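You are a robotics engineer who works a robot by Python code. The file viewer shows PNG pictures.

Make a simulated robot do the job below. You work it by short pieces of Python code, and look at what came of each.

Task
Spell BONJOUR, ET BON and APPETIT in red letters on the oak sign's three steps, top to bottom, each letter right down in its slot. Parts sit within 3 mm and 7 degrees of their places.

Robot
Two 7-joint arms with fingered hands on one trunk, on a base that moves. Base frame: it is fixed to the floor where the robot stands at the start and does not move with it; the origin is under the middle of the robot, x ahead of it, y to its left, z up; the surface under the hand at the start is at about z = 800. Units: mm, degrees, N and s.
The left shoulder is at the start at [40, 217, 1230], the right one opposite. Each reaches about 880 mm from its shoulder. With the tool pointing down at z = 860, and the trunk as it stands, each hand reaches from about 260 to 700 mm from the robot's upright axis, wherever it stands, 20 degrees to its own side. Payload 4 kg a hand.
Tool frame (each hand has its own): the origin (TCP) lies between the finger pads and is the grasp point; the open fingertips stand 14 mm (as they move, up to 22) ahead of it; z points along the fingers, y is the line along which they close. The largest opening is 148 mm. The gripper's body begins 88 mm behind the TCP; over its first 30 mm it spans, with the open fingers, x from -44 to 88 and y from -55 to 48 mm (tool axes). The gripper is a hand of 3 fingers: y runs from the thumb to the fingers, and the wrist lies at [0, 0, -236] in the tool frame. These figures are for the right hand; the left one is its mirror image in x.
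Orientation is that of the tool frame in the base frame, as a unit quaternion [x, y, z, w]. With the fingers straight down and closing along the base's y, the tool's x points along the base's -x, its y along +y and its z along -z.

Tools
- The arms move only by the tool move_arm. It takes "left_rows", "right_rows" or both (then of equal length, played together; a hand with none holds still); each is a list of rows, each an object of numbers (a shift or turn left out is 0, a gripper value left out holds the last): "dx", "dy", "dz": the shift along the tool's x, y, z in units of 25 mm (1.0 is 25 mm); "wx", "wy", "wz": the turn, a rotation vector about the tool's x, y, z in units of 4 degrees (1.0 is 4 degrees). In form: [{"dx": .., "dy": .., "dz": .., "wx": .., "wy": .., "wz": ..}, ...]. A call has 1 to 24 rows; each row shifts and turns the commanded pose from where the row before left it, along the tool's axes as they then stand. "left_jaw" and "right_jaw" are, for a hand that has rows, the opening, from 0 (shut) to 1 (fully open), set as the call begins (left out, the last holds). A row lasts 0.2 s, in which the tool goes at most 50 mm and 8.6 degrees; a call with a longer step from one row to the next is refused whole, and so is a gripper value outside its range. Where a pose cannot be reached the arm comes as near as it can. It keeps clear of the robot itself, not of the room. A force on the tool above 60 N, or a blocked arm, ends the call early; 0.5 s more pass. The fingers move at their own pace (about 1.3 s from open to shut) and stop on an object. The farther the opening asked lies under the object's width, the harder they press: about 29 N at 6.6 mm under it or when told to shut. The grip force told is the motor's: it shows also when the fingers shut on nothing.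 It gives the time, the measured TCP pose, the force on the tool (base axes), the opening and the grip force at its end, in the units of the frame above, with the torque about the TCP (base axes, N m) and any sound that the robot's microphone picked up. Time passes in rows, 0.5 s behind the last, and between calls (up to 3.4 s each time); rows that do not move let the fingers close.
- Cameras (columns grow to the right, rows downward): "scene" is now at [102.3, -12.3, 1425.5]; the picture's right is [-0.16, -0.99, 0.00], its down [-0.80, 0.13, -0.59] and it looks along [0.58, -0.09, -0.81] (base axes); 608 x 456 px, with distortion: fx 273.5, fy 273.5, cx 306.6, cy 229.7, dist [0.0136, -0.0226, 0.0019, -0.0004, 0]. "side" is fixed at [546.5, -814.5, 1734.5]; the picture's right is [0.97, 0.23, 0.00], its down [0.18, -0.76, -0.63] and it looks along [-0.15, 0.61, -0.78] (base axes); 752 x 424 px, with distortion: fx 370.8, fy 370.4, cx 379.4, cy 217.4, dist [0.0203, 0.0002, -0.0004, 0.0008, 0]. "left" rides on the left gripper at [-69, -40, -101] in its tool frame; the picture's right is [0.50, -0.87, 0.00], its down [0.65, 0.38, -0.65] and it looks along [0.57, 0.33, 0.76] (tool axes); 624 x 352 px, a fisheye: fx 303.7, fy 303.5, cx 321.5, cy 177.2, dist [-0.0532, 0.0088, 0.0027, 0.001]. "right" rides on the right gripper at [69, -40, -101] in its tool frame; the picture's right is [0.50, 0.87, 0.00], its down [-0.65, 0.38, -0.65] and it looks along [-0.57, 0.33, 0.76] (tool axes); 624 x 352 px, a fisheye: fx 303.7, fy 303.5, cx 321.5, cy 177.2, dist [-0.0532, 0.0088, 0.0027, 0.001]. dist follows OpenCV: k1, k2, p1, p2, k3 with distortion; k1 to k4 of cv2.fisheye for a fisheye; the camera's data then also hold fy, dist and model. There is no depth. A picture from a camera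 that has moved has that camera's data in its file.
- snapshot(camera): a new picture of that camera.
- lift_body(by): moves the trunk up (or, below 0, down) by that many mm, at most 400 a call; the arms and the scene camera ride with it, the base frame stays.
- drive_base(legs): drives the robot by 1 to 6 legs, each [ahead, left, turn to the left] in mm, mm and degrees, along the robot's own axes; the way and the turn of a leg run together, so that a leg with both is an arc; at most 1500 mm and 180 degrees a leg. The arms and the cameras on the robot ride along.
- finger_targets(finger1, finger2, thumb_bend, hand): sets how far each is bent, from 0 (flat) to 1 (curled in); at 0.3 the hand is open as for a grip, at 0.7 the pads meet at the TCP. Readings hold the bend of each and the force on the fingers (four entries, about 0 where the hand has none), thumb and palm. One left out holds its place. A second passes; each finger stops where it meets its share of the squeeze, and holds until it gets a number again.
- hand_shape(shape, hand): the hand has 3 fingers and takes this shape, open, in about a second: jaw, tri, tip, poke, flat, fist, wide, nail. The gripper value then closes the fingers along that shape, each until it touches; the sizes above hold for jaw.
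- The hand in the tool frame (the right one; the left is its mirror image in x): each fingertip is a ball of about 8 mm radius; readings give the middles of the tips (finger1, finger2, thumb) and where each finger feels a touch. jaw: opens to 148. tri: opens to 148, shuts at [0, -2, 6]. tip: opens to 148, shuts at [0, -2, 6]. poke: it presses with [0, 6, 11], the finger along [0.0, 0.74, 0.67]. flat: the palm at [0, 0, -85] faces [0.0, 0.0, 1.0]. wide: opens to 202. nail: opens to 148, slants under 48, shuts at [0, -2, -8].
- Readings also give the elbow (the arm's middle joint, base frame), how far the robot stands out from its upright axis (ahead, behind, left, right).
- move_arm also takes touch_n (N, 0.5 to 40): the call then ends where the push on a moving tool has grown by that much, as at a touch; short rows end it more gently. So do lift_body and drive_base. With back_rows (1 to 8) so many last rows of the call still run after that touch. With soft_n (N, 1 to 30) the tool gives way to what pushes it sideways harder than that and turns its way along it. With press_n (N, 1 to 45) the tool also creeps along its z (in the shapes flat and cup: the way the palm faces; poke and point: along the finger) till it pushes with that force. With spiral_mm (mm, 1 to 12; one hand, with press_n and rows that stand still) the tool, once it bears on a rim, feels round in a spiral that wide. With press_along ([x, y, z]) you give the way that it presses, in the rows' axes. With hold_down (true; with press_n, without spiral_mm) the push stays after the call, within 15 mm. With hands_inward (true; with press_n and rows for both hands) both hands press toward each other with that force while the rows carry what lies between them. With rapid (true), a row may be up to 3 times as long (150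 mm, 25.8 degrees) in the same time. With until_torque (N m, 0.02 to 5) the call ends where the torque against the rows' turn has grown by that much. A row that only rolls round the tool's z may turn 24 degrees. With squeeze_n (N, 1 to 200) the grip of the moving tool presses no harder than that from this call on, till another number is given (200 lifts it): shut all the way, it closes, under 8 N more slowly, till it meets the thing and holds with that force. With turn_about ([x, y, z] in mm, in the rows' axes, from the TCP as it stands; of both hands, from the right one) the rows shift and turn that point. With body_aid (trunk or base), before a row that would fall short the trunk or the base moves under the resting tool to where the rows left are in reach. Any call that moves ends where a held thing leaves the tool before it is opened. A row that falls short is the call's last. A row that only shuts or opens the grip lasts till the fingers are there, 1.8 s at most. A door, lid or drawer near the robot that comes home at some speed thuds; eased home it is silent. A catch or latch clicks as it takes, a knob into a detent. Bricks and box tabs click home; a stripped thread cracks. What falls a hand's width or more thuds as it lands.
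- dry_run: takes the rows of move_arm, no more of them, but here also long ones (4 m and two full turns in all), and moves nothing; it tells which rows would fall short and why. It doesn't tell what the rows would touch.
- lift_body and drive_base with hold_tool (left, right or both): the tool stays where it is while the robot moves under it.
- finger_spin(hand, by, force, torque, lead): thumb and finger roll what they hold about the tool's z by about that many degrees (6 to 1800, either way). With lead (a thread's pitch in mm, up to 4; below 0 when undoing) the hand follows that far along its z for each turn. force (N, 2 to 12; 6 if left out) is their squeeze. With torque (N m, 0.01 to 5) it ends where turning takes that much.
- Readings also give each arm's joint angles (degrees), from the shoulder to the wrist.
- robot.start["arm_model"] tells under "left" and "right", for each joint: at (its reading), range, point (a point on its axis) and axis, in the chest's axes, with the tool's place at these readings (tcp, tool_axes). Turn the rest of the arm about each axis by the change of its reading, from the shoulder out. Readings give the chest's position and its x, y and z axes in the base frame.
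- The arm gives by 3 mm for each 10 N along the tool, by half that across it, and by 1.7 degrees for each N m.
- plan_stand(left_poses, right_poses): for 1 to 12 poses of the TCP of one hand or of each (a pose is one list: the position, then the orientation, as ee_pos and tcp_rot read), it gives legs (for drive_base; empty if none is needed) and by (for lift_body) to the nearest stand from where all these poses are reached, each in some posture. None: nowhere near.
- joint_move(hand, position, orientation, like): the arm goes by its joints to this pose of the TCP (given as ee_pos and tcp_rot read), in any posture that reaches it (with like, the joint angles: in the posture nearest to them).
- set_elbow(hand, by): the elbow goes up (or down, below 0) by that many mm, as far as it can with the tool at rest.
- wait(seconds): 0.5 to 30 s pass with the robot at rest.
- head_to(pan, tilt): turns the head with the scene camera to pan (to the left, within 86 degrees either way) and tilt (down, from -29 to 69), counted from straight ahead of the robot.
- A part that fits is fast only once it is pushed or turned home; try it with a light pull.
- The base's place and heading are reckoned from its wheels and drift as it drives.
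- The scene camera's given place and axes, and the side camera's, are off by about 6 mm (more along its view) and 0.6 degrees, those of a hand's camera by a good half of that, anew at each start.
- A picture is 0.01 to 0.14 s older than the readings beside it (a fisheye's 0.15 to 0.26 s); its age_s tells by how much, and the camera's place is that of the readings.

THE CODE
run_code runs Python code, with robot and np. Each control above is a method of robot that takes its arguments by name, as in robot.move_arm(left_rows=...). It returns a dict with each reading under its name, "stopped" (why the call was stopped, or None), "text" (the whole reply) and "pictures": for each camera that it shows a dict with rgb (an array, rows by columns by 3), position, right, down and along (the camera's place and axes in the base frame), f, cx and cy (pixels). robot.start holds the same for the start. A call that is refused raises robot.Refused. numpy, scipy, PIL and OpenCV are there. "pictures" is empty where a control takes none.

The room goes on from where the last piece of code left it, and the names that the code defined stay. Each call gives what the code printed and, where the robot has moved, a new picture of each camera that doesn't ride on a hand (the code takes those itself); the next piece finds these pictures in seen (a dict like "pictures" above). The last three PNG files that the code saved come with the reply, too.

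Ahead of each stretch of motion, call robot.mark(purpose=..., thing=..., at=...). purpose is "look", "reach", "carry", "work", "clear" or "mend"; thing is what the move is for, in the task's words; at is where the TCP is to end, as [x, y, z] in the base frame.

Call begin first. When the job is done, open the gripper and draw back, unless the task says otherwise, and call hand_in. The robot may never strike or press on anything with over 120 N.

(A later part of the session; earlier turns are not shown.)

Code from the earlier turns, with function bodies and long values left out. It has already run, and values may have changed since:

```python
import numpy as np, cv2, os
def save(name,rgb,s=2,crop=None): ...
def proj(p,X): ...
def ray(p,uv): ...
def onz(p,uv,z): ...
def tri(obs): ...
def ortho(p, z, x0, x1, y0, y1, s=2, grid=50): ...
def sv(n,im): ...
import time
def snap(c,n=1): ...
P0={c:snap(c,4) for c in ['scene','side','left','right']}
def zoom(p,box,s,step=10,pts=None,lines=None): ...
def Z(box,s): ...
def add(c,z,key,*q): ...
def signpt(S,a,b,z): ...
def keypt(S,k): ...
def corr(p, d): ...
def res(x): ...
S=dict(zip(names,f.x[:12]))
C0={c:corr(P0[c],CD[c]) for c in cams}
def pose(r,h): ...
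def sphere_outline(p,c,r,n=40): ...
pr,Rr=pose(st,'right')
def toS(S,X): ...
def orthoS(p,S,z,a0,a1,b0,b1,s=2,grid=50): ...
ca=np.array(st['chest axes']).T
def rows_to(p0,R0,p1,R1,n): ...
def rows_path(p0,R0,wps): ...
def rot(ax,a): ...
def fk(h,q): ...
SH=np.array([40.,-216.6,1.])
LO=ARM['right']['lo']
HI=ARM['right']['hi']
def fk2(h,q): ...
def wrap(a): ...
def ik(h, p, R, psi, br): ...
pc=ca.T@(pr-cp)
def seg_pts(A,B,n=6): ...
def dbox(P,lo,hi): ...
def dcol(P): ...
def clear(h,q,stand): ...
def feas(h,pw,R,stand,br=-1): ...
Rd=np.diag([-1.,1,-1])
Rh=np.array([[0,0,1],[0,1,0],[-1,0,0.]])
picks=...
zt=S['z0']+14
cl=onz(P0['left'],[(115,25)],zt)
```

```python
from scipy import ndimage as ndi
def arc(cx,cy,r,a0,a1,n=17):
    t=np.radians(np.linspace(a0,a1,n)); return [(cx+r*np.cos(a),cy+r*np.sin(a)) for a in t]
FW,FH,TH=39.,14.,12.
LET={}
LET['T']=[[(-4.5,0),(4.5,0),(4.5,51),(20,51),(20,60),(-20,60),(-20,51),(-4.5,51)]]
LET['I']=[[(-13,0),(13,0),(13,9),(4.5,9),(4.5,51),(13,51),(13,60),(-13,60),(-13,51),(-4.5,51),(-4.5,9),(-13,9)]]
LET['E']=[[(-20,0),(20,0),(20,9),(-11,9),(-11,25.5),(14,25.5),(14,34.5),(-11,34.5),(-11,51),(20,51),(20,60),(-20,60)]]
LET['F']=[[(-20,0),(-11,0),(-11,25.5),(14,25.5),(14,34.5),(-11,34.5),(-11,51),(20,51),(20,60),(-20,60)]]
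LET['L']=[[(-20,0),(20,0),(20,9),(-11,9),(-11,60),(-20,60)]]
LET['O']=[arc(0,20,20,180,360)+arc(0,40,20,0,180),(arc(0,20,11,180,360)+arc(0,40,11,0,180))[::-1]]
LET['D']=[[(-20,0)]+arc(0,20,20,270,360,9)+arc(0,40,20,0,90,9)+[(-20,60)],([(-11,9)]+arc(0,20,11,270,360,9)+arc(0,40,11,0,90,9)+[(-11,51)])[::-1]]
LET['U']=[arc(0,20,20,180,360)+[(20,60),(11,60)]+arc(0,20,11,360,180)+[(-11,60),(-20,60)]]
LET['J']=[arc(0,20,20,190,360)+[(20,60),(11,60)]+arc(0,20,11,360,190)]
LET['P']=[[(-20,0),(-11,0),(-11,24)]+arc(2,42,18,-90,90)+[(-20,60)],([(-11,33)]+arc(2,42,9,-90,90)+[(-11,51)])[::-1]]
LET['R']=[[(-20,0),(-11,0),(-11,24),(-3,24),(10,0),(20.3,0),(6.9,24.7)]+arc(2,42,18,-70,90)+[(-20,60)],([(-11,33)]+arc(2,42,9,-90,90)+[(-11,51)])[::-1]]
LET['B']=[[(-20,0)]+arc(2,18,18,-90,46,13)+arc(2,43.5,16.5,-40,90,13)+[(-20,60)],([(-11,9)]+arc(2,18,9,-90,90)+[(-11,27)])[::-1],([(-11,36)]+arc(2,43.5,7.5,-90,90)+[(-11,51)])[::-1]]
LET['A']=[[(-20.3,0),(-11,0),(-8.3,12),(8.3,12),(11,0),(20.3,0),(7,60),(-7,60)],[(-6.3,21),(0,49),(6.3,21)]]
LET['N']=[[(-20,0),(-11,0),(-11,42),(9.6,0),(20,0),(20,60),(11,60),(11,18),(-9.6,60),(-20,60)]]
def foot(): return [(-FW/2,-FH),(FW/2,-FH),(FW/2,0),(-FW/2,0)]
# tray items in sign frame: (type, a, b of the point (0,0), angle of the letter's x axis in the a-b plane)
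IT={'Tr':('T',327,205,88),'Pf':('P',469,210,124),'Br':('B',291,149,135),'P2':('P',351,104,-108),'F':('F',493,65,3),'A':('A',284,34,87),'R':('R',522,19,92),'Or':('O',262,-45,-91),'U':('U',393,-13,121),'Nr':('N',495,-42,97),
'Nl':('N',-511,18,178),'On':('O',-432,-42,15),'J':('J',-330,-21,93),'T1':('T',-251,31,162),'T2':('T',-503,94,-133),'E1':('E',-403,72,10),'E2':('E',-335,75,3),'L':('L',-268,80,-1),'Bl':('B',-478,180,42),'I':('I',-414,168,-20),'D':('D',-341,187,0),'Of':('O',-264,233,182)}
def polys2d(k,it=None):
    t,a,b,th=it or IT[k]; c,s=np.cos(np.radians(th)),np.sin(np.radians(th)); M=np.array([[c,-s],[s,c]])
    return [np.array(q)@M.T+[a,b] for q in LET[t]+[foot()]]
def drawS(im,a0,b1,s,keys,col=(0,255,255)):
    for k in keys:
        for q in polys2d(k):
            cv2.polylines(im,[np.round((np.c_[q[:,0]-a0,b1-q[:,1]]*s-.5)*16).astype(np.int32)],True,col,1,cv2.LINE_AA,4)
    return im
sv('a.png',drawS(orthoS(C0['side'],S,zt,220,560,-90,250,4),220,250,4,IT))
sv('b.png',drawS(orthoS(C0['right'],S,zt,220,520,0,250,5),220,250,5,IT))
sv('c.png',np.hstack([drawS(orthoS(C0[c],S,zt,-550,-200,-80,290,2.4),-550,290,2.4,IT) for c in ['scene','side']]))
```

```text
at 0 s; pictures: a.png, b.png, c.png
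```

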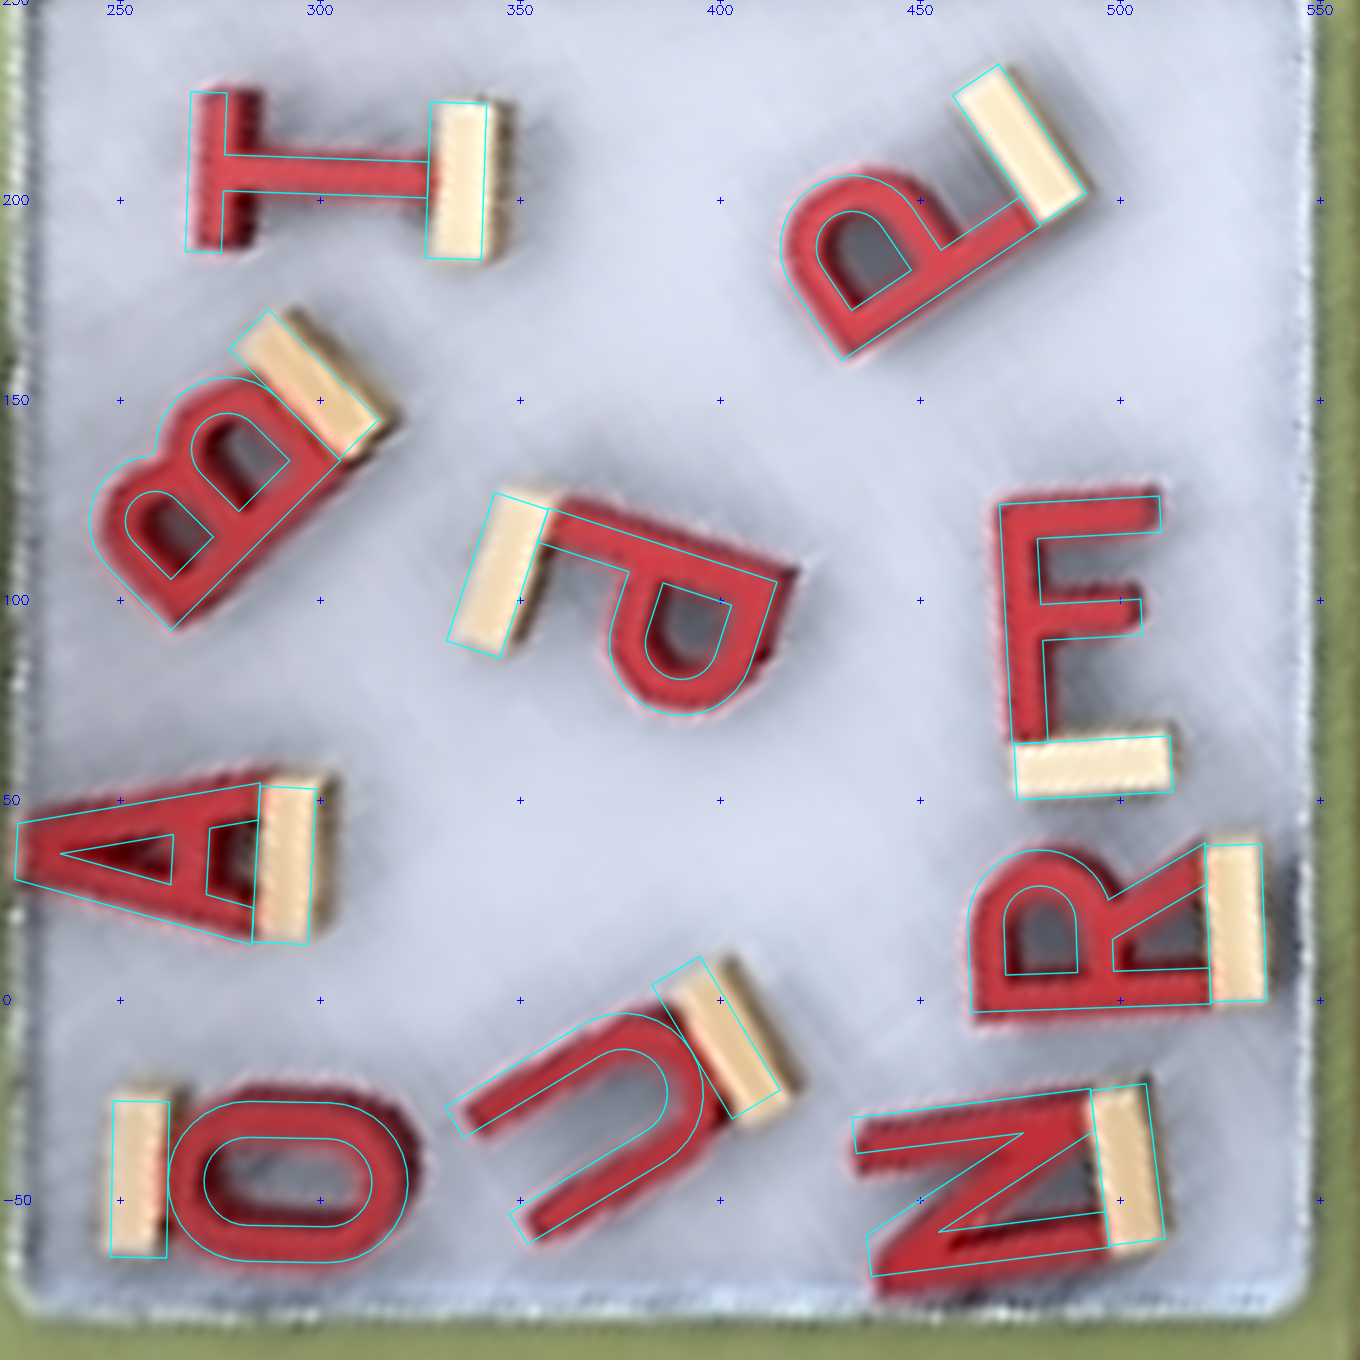

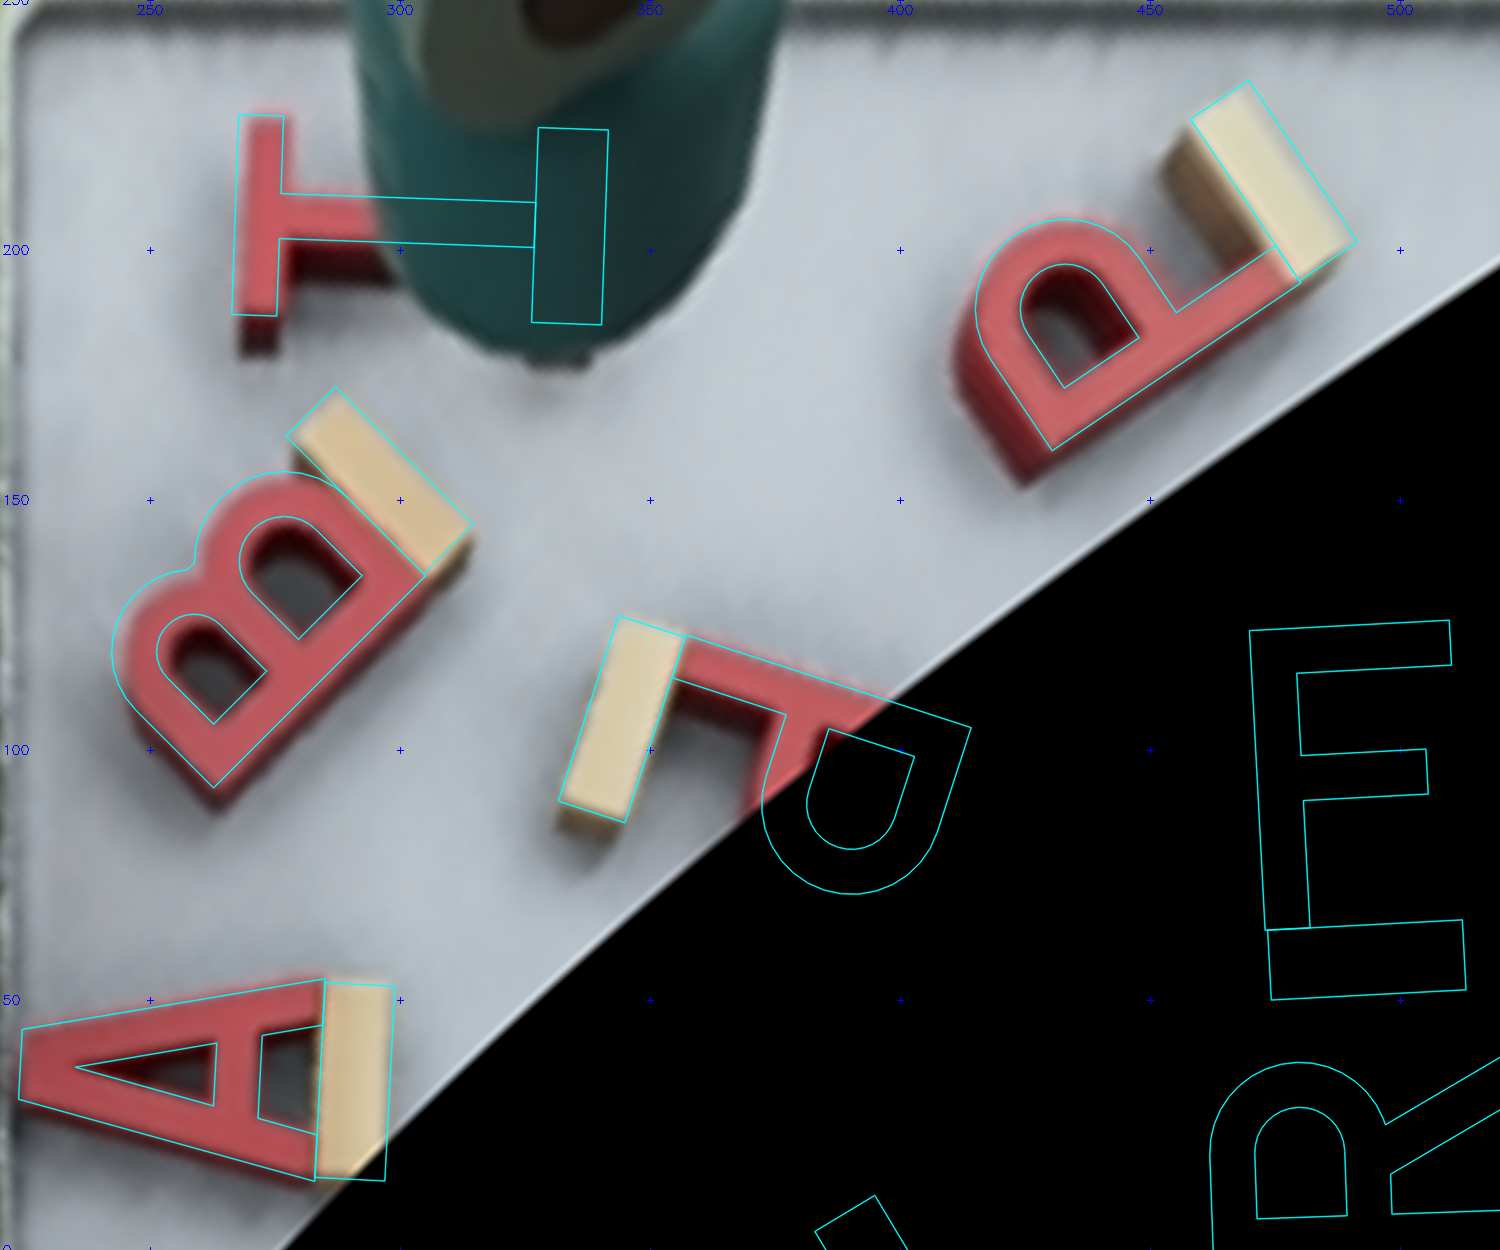

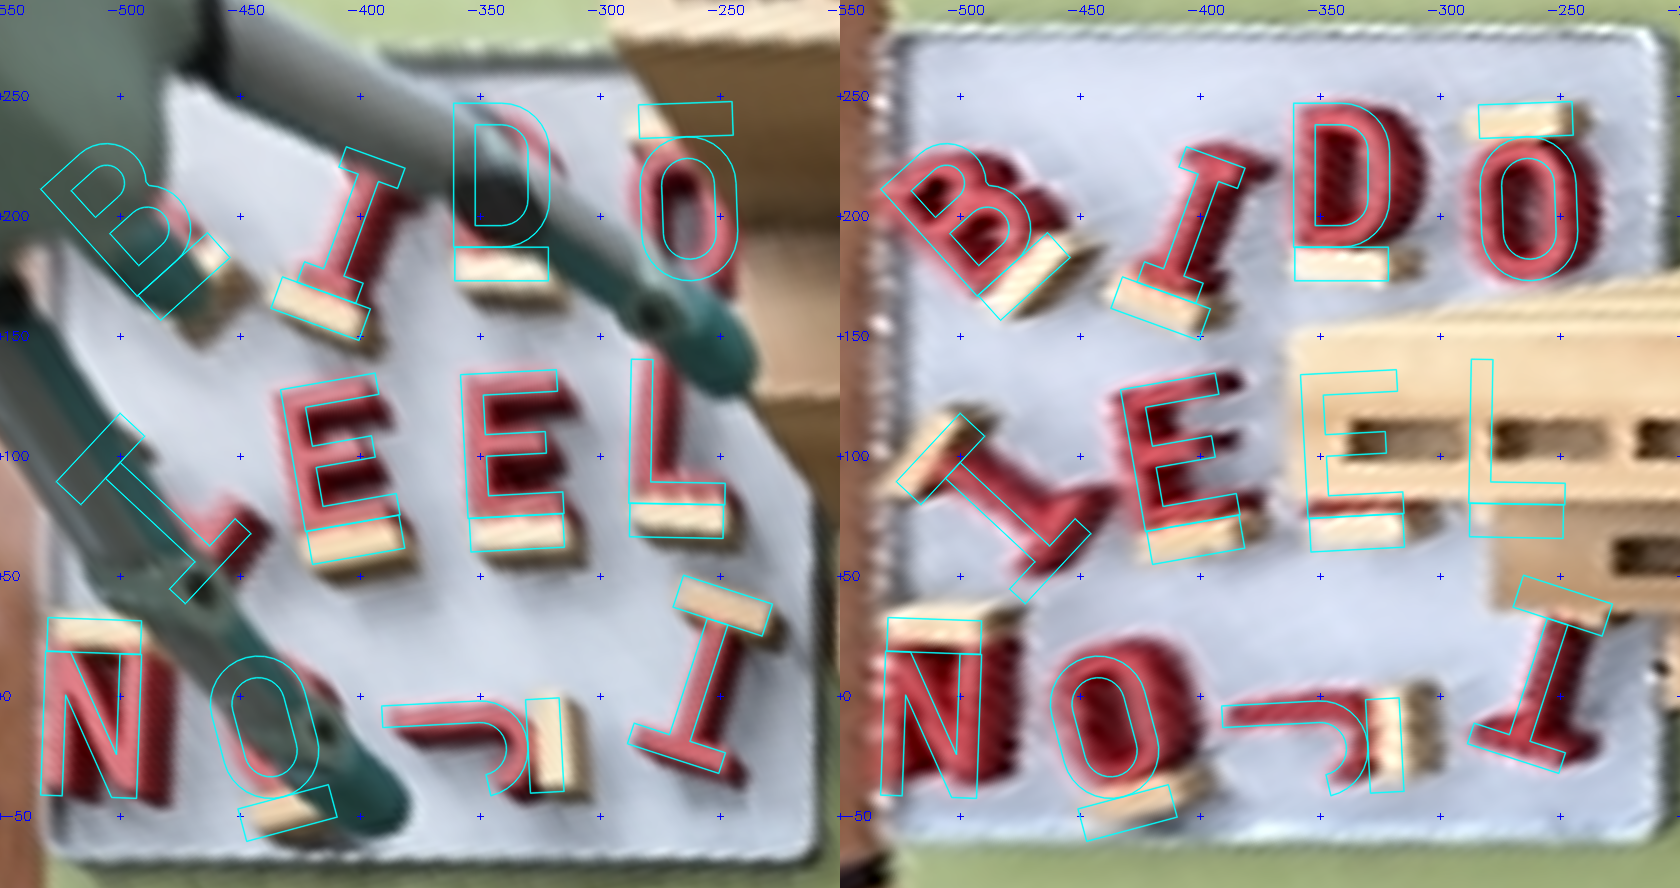

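```python
import itertools
RES=5
def sdf_from(polys_groups,x0,x1,y0,y1,res=RES):
    W_=int((x1-x0)*res);H_=int((y1-y0)*res); m=np.zeros((H_,W_),np.uint8)
    for g in polys_groups:
        t=np.zeros_like(m); cv2.fillPoly(t,[np.round(((np.array(q)-[x0,y0])*res-.5)*16).astype(np.int32) for q in g],1,cv2.LINE_8,4); m|=t
    d=(ndi.distance_transform_edt(m==0)-ndi.distance_transform_edt(m==1))/res
    def f(Pn):
        Pn=np.asarray(Pn,float); return ndi.map_coordinates(d,[((Pn[...,1]-y0)*res-.5).ravel(),((Pn[...,0]-x0)*res-.5).ravel()],order=1,mode='nearest').reshape(Pn.shape[:-1])
    return f
SDF={}
def mksdf():
    for t in LET: SDF[t]=sdf_from([LET[t],[foot()]],-100,100,-70,130)
mksdf()
TRAY={'left':(-531,-213,-60,265),'right':(223,541,-78,250)}
def l2s(it,Pn):
    t,a,b,th=it; c,s=np.cos(np.radians(th)),np.sin(np.radians(th)); return np.asarray(Pn)@np.array([[c,-s],[s,c]]).T+[a,b]
def s2l(it,Pn):
    t,a,b,th=it; c,s=np.cos(np.radians(th)),np.sin(np.radians(th)); return (np.asarray(Pn)-[a,b])@np.array([[c,-s],[s,c]])
def tray_clear(k,Pl,gone,it=None):
    it=it or IT[k]; Ps=l2s(it,Pl); T=TRAY['left' if it[1]<0 else 'right']
    d=np.minimum(np.minimum(Ps[...,0]-T[0],T[1]-Ps[...,0]),np.minimum(Ps[...,1]-T[2],T[3]-Ps[...,1]))+0.5
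    for j,jt in IT.items():
        if j==k or j in gone or np.hypot(jt[1]-it[1],jt[2]-it[2])>170: continue
        d=np.minimum(d,SDF[jt[0]](s2l(jt,Ps)))
    return d
def sign_clear(Pl,nb):
    d=Pl[...,1]-1.0
    for t,off in zip(nb,(-50.7,50.7)):
        if t:
            for up in (0,8,16): d=np.minimum(d,SDF[t](Pl+[-off,up]))
    return d
def grad(t,Pn,e=0.7):
    g=np.stack([SDF[t](Pn+[e,0])-SDF[t](Pn-[e,0]),SDF[t](Pn+[0,e])-SDF[t](Pn-[0,e])],-1); return g/(np.linalg.norm(g,axis=-1,keepdims=True)+1e-9)
_g=np.array([(x,y) for x in np.tan(np.linspace(-1.53,1.53,31))*20 for y in np.tan(np.linspace(-1.53,1.53,31))*20])
def fric(Cn,N):
    # Cn contacts (m,3,2), N inward normals; least friction angle of a balanced squeeze, and least share of force
    Q=Cn.mean(1)[:,None,None,:]+_g[None,:,None,:]
    U=Q-Cn[:,None]; U/=np.linalg.norm(U,axis=-1,keepdims=True)+1e-9
    dp=(U*N[:,None]).sum(-1); U=U*np.sign(dp)[...,None]; dp=np.abs(dp)
    cr=lambda a,b:a[...,0]*b[...,1]-a[...,1]*b[...,0]
    F=np.stack([cr(U[:,:,1],U[:,:,2]),cr(U[:,:,2],U[:,:,0]),cr(U[:,:,0],U[:,:,1])],-1)
    F=F/(F[np.arange(len(F))[:,None],np.arange(F.shape[1])[None],np.abs(F).argmax(-1)][...,None]+1e-12)
    ok=F.min(-1)>0.25
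    a=np.where(ok,np.degrees(np.arccos(np.clip(dp.min(-1),0,1))),90)
    return a.min(1)
def zt_of(r): return 14-(np.asarray(r)-45)**2/172
def search(k,nb,gone,it=None,top=6,maxas=22,minclr=10.2,step=2,fmax=32):
    it=it or IT[k]; t=it[0]; rs=np.arange(11,58,.5); out=[]
    cs=np.array([(x,y) for x in np.arange(-26,26.1,step) for y in np.arange(14,66.1,step)])
    for th in range(0,120,5):
        ds=np.array([[np.cos(np.radians(th+120*i)),np.sin(np.radians(th+120*i))] for i in range(3)])
        cand=[]
        for d in ds:
            Pn=cs[:,None]+rs[None,:,None]*d; v=SDF[t](Pn)
            ci,ri=np.nonzero((v[:,:-1]<8)&(v[:,1:]>=8))
            r=rs[ri]+.5*(8-v[ci,ri])/(v[ci,ri+1]-v[ci,ri]); B=cs[ci]+r[:,None]*d
            n=grad(t,B); dl=np.array([2.,3,4,5,6]); Pp=B[:,None]+dl[None,:,None]*d
            cl=np.minimum(SDF[t](Pp),tray_clear(k,Pp,gone,it)); j=np.minimum(cl,12).argmax(1); clr=cl[np.arange(len(j)),j]
            sc=np.minimum(sign_clear(B,nb),sign_clear(B+2*d,nb))
            ok=(clr>minclr)&(sc>10)&(n@d>0.6)
            D={}
            for i in np.nonzero(ok)[0]: D.setdefault(ci[i],[]).append((r[i],clr[i],dl[j[i]],sc[i]))
            cand.append(D)
        for c in set(cand[0])&set(cand[1])&set(cand[2]):
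            for tr in itertools.product(cand[0][c],cand[1][c],cand[2][c]):
                r=np.array([a[0] for a in tr])
                if np.ptp(r)<=maxas: out.append(np.r_[cs[c],th,r,min(a[1] for a in tr),min(a[3] for a in tr),[a[2] for a in tr]])
    if not out: return []
    G=np.array(out); ang=np.radians(G[:,2:3]+[0,120,240]); Dn=np.stack([np.cos(ang),np.sin(ang)],-1)
    B=G[:,None,:2]+G[:,3:6,None]*Dn
    def fr(B):
        n=grad(t,B); Cn=B-n*SDF[t](B)[...,None]
        return np.concatenate([fric(Cn[i:i+500],-n[i:i+500]) for i in range(0,len(B),500)]),Cn
    f0,Cn=fr(B); m=f0<fmax; G,B,f0,Cn,Dn=G[m],B[m],f0[m],Cn[m],Dn[m]
    if not len(G): return []
    fw=f0.copy()
    for e in [(2,0),(-2,0),(0,2),(0,-2)]:
        Bp=B+e
        for _ in range(3): Bp=Bp+Dn*np.clip((8-SDF[t](Bp))/np.maximum((grad(t,Bp)*Dn).sum(-1),.4),-3,3)[...,None]
        fw=np.maximum(fw,fr(Bp)[0])
    sides=np.linalg.norm(Cn-np.roll(Cn,1,1),axis=-1); e1=Cn[:,1]-Cn[:,0]; e2=Cn[:,2]-Cn[:,0]; hgt=np.abs(e1[:,0]*e2[:,1]-e1[:,1]*e2[:,0])/sides.max(1)
    asym=np.ptp(G[:,3:6],axis=1); dz=np.ptp(zt_of(G[:,3:6]),axis=1)
    cost=.5*f0+.5*fw+4*np.maximum(12-G[:,6],0)+3*np.maximum(12-G[:,7],0)+2*dz+4*(asym>2.5)-.35*np.minimum(hgt,25)
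    res=[]
    for i in np.argsort(cost):
        if any(np.linalg.norm(B[i][:,None]-q['B'][None],axis=-1).min(1).max()<9 for q in res): continue
        res.append(dict(k=k,c=G[i,:2],th=G[i,2],r=G[i,3:6],clr=G[i,6],sc=G[i,7],dl=G[i,8:11],f0=f0[i],fw=fw[i],hgt=hgt[i],cost=cost[i],B=B[i],nb=nb))
        if len(res)>=top: break
    return res
def showg(gs,s=3):
    ims=[]
    for g in gs:
        im=np.full((130*s,130*s,3),235,np.uint8); f=lambda q:np.round((np.c_[np.array(q)[:,0]+65,100-np.array(q)[:,1]]*s)*16).astype(np.int32)
        k=g['k']; it=g.get('it') or IT[k]
        for j in IT:
            if j!=k and j not in g.get('gone',[]):
                for q in polys2d(j): cv2.polylines(im,[f(s2l(it,q))],True,(150,150,150),1,cv2.LINE_AA,4)
        T=TRAY['left' if it[1]<0 else 'right']; cv2.polylines(im,[f(s2l(it,[(T[0],T[2]),(T[1],T[2]),(T[1],T[3]),(T[0],T[3])]))],True,(80,80,80),2,cv2.LINE_AA,4)
        for t,off in zip(g['nb'],(-50.7,50.7)):
            if t:
                for q in LET[t]: cv2.polylines(im,[f(np.array(q)+[off,0])],True,(0,170,0),1,cv2.LINE_AA,4)
        cv2.fillPoly(im,[f(q) for q in LET[it[0]]],(210,60,60),cv2.LINE_AA,4); cv2.fillPoly(im,[f(foot())],(220,190,130),cv2.LINE_AA,4)
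        for b in g['B']:
            cv2.circle(im,tuple(f([b])[0]),8*s*16,(0,90,200),2,cv2.LINE_AA,4); cv2.polylines(im,[f([b,g['c']])],False,(0,90,200),1,cv2.LINE_AA,4)
        cv2.putText(im,'%s c%.0f f%.0f/%.0f clr%.1f sc%.1f'%(k,g['cost'],g['f0'],g['fw'],g['clr'],g['sc']),(3,14),0,.5,(0,0,0),1)
        cv2.putText(im,'c(%.0f,%.0f) th%.0f r%s'%(*g['c'],g['th'],np.round(g['r']).astype(int)),(3,32),0,.5,(0,0,0),1)
        im[-1]=0; im[:,-1]=0; ims.append(im)
    return ims
def sheet(rowsg,n=4):
    R_=[]
    for gs in rowsg:
        ims=showg(gs[:n]); ims+= [np.full((390,390,3),255,np.uint8)]*(n-len(ims)); R_.append(np.hstack(ims))
    return np.vstack(R_)
def S_(k,nb,gone=(),**kw):
    r=search(k,nb,gone,**kw)
    for g in r: g['gone']=gone; g['it']=kw.get('it')
    return r
t0=time.time()
sv('a.png',sheet([S_('Bl',(None,None)),S_('R',(None,None)),S_('R',(None,None),('Nr',)),S_('Br',(None,None))]))
sv('b.png',sheet([S_('Nl',(None,None),('On',)),S_('Nr',(None,None),('R','U')),S_('Nr',(None,None),('R','U'),it=('N',420,20,97)),S_('A',(None,None),('Or','Br'))]))
sv('c.png',sheet([S_('Of',('B','N')),S_('Or',('J','U'),('U',)),S_('U',(None,'R')),S_('J',('N',None))]))
print(time.time()-t0)
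```

```text
16.841204166412354
at 0 s; pictures: a.png, b.png, c.png
```

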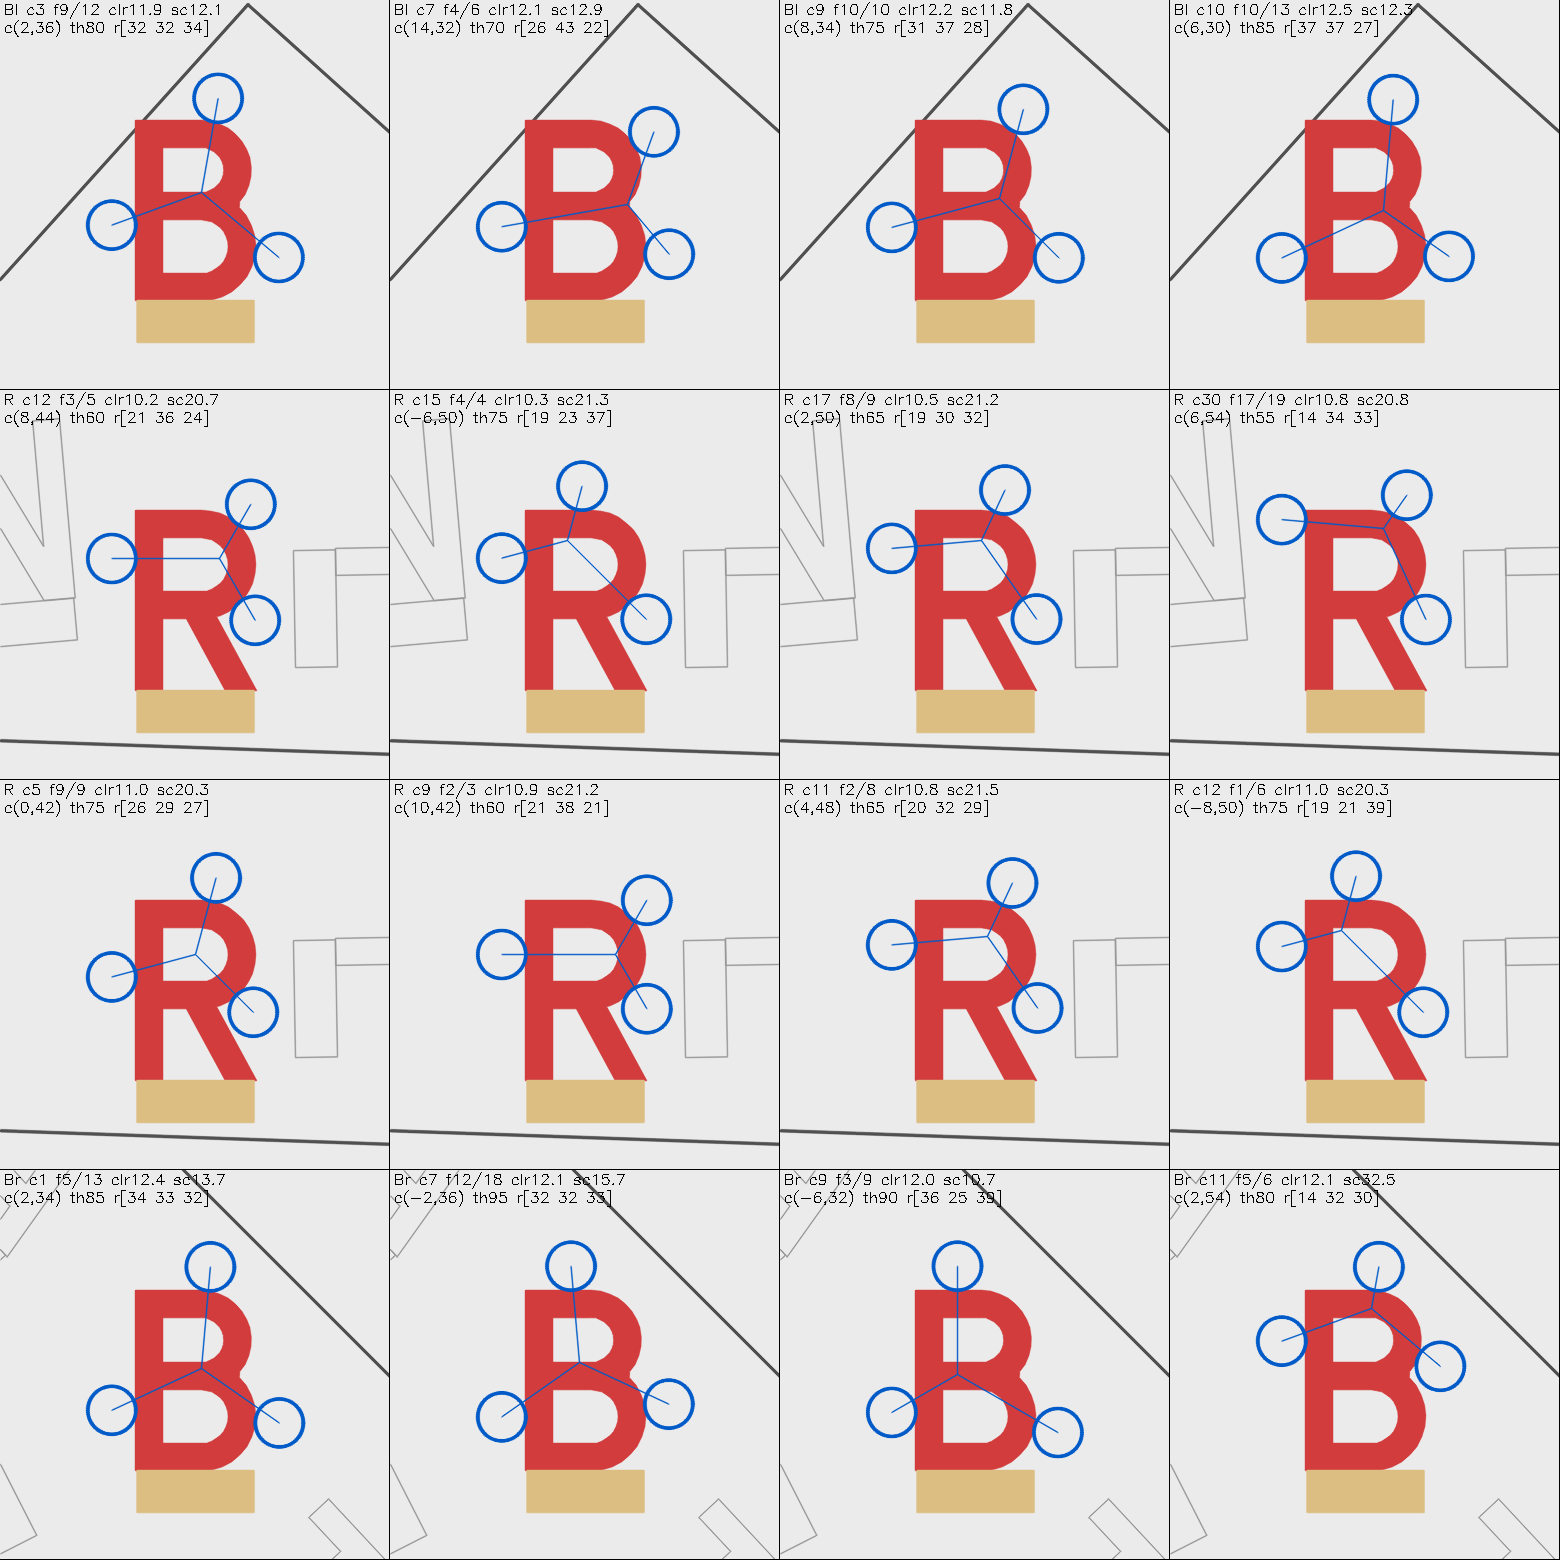

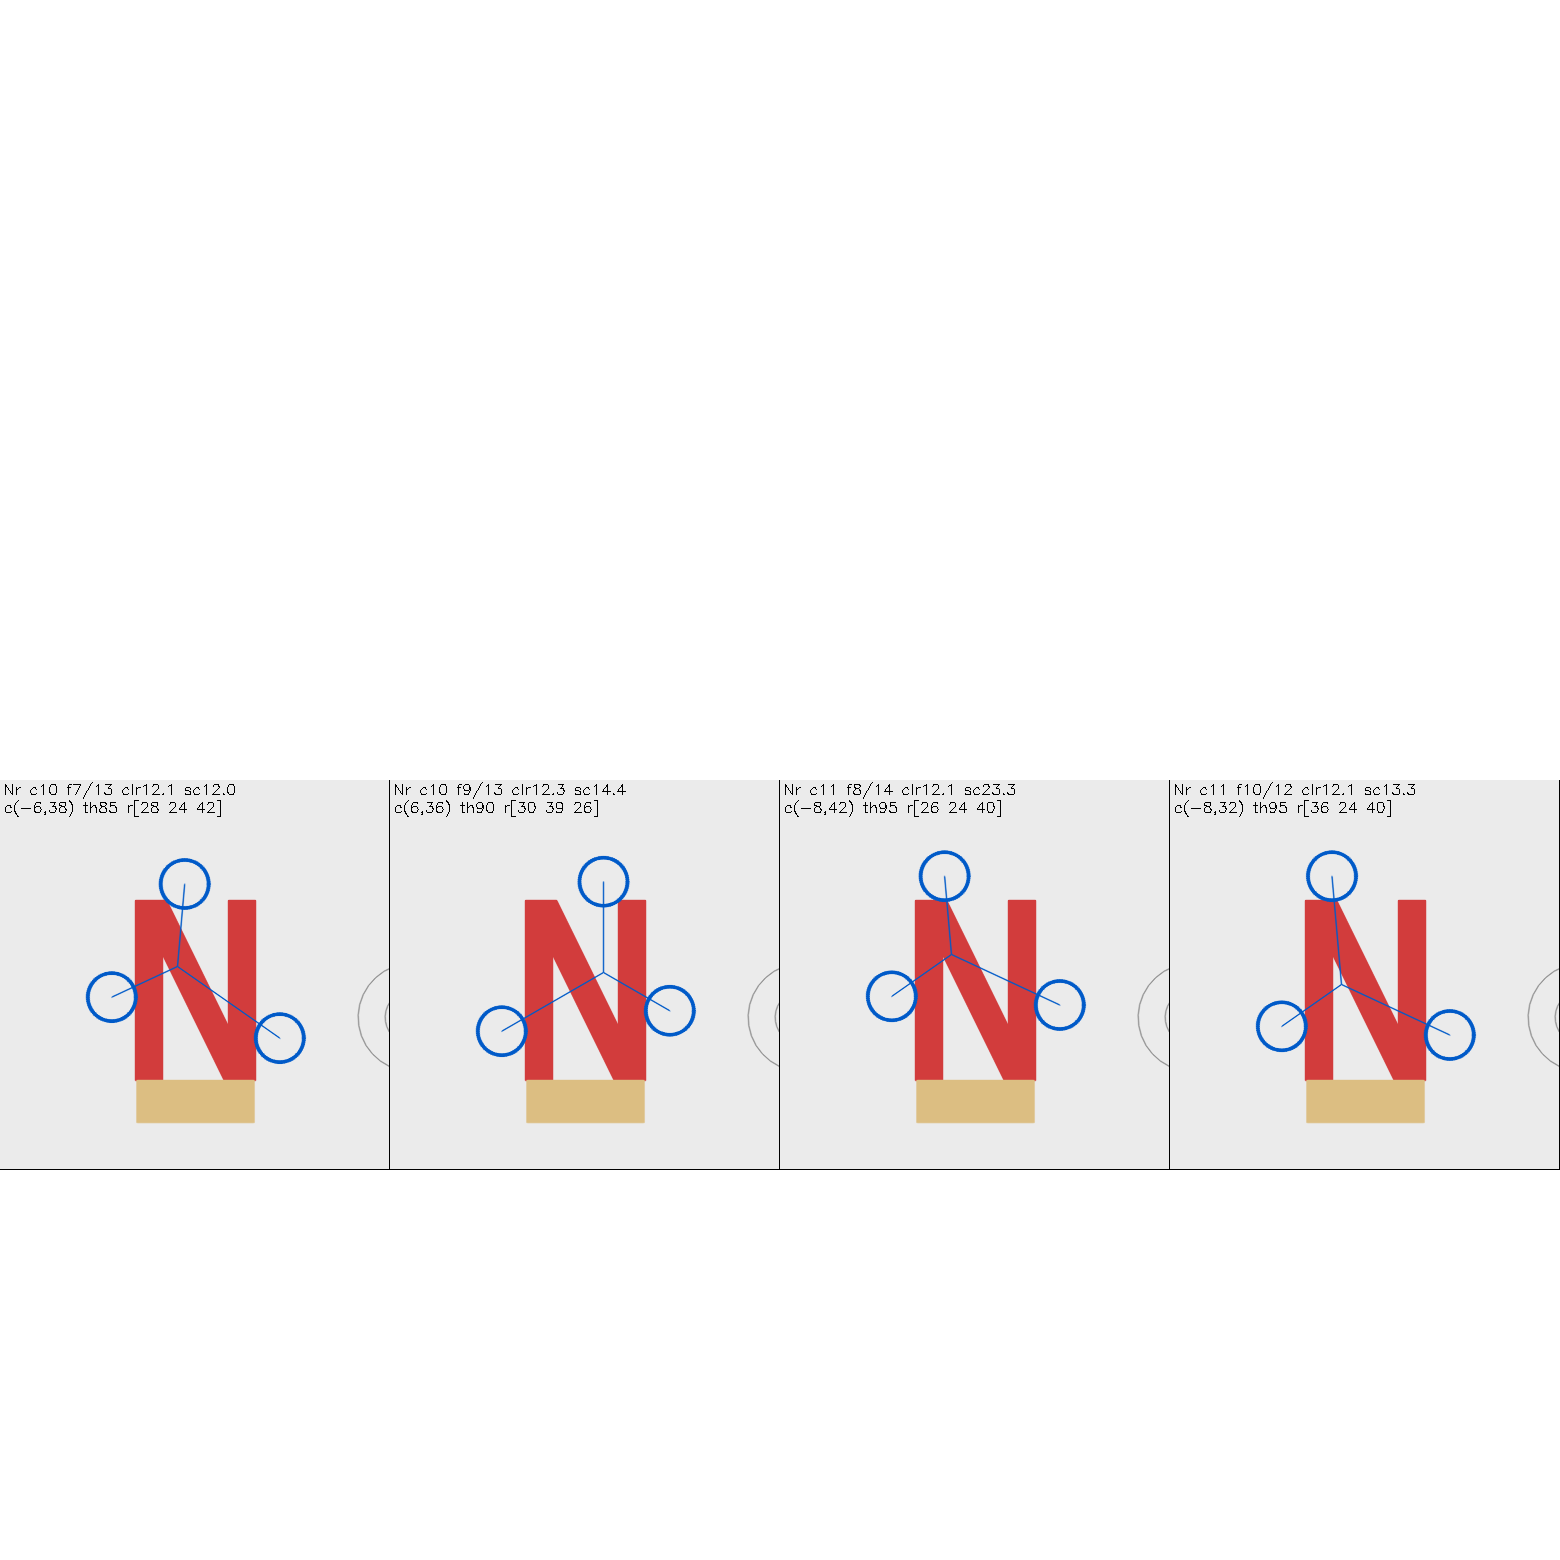

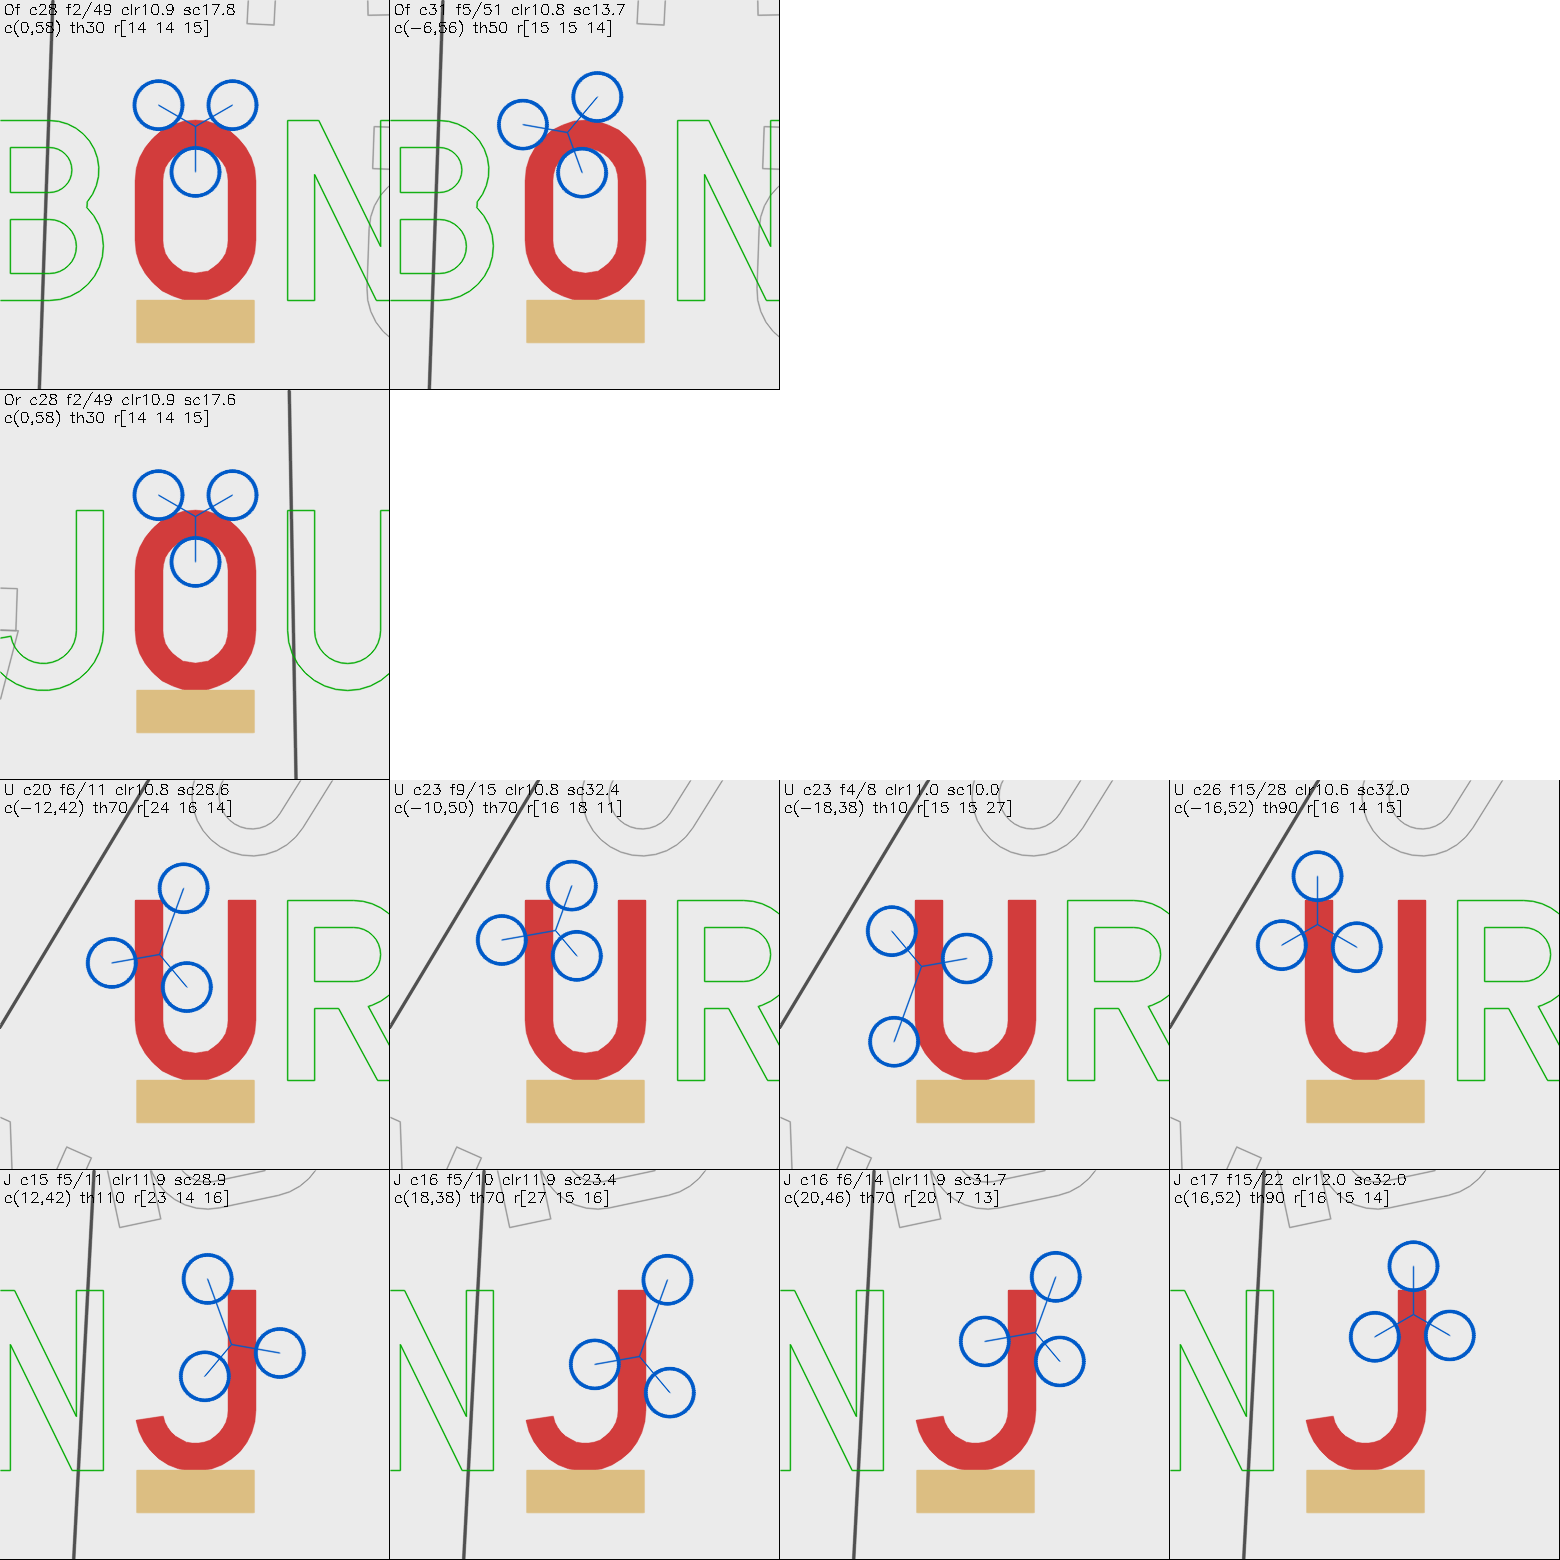

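```python
import inspect
def search(k,nb,gone,it=None,top=6,maxas=23,minclr=10.2,step=2,fmax=32,nd=0.42,minsc=10,sym=4,ths=5):
    it=it or IT[k]; t=it[0]; rs=np.arange(11,58,.5); out=[]
    cs=np.array([(x,y) for x in np.arange(-26,26.1,step) for y in np.arange(14,66.1,step)])
    for th in np.arange(0,120,ths):
        ds=np.array([[np.cos(np.radians(th+120*i)),np.sin(np.radians(th+120*i))] for i in range(3)])
        cand=[]
        for d in ds:
            Pn=cs[:,None]+rs[None,:,None]*d; v=SDF[t](Pn)
            ci,ri=np.nonzero((v[:,:-1]<8)&(v[:,1:]>=8))
            r=rs[ri]+.5*(8-v[ci,ri])/(v[ci,ri+1]-v[ci,ri]); B=cs[ci]+r[:,None]*d
            n=grad(t,B); dl=np.array([2.,3,4,5,6,7]); Pp=B[:,None]+dl[None,:,None]*d
            cl=np.minimum(SDF[t](Pp),tray_clear(k,Pp,gone,it)); j=np.minimum(cl,12).argmax(1); clr=cl[np.arange(len(j)),j]
            sc=np.minimum(sign_clear(B,nb),sign_clear(B+2*d,nb))
            ok=(clr>minclr)&(sc>minsc)&(n@d>nd)
            D={}
            for i in np.nonzero(ok)[0]: D.setdefault(ci[i],[]).append((r[i],clr[i],dl[j[i]],sc[i]))
            cand.append(D)
        for c in set(cand[0])&set(cand[1])&set(cand[2]):
            for tr in itertools.product(cand[0][c],cand[1][c],cand[2][c]):
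                r=np.array([a[0] for a in tr])
                if np.ptp(r)<=maxas: out.append(np.r_[cs[c],th,r,min(a[1] for a in tr),min(a[3] for a in tr),[a[2] for a in tr]])
    if not out: return []
    G=np.array(out); ang=np.radians(G[:,2:3]+[0,120,240]); Dn=np.stack([np.cos(ang),np.sin(ang)],-1)
    B=G[:,None,:2]+G[:,3:6,None]*Dn
    def fr(B):
        n=grad(t,B); Cn=B-n*SDF[t](B)[...,None]
        return np.concatenate([fric(Cn[i:i+500],-n[i:i+500]) for i in range(0,len(B),500)]),Cn
    f0,Cn=fr(B); m=f0<fmax; G,B,f0,Cn,Dn=G[m],B[m],f0[m],Cn[m],Dn[m]
    if not len(G): return []
    fw=f0.copy()
    for e in [(1.5,0),(-1.5,0),(0,1.5),(0,-1.5)]:
        Bp=B+e
        for _ in range(3): Bp=Bp+grad(t,Bp)*np.clip(8-SDF[t](Bp),-3,3)[...,None]
        fw=np.maximum(fw,fr(Bp)[0])
    sides=np.linalg.norm(Cn-np.roll(Cn,1,1),axis=-1); e1=Cn[:,1]-Cn[:,0]; e2=Cn[:,2]-Cn[:,0]; hgt=np.abs(e1[:,0]*e2[:,1]-e1[:,1]*e2[:,0])/sides.max(1)
    asym=np.ptp(G[:,3:6],axis=1); dz=np.ptp(zt_of(G[:,3:6]),axis=1)
    cost=.5*f0+.5*fw+4*np.maximum(12-G[:,6],0)+3*np.maximum(12-G[:,7],0)+2*dz+sym*(asym>2.5)-.35*np.minimum(hgt,25)
    res=[]
    for i in np.argsort(cost):
        if any(np.linalg.norm(B[i][:,None]-q['B'][None],axis=-1).min(1).max()<9 for q in res): continue
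        res.append(dict(k=k,c=G[i,:2],th=G[i,2],r=G[i,3:6],clr=G[i,6],sc=G[i,7],dl=G[i,8:11],f0=f0[i],fw=fw[i],hgt=hgt[i],cost=cost[i],B=B[i],nb=nb))
        if len(res)>=top: break
    return res
def fric(Cn,N):
    Q=Cn.mean(1)[:,None,None,:]+_g[None,:,None,:]
    U=Q-Cn[:,None]; U/=np.linalg.norm(U,axis=-1,keepdims=True)+1e-9
    dp=(U*N[:,None]).sum(-1); U=U*np.sign(dp)[...,None]; dp=np.abs(dp)
    cr=lambda a,b:a[...,0]*b[...,1]-a[...,1]*b[...,0]
    F=np.stack([cr(U[:,:,1],U[:,:,2]),cr(U[:,:,2],U[:,:,0]),cr(U[:,:,0],U[:,:,1])],-1)
    F=F/(F[np.arange(len(F))[:,None],np.arange(F.shape[1])[None],np.abs(F).argmax(-1)][...,None]+1e-12)
    a=np.where(F.min(-1)>0.42,np.degrees(np.arccos(np.clip(dp.min(-1),0,1))),90)
    return a.min(1)
sv('a.png',sheet([S_('Nr',(None,None),('R','U'),it=('N',490,-10,97)),S_('A',(None,None),('Or','Br')),S_('E2',(None,None),('J','On')),S_('E1',(None,None),('E2','J','On'))]))
sv('b.png',sheet([S_('P2',(None,'E'),('Br',)),S_('Pf',('A','P')),S_('I',('T',None),('Bl','E1')),S_('Tr',('E',None))]))
sv('c.png',sheet([S_('U',(None,'R'),('R',)),S_('J',('N',None)),S_('T1',('I',None),('J',)),S_('T2',('E','I'),('E1','On','Nl'))]))
```

```text
at 0 s; pictures: a.png, b.png, c.png
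```

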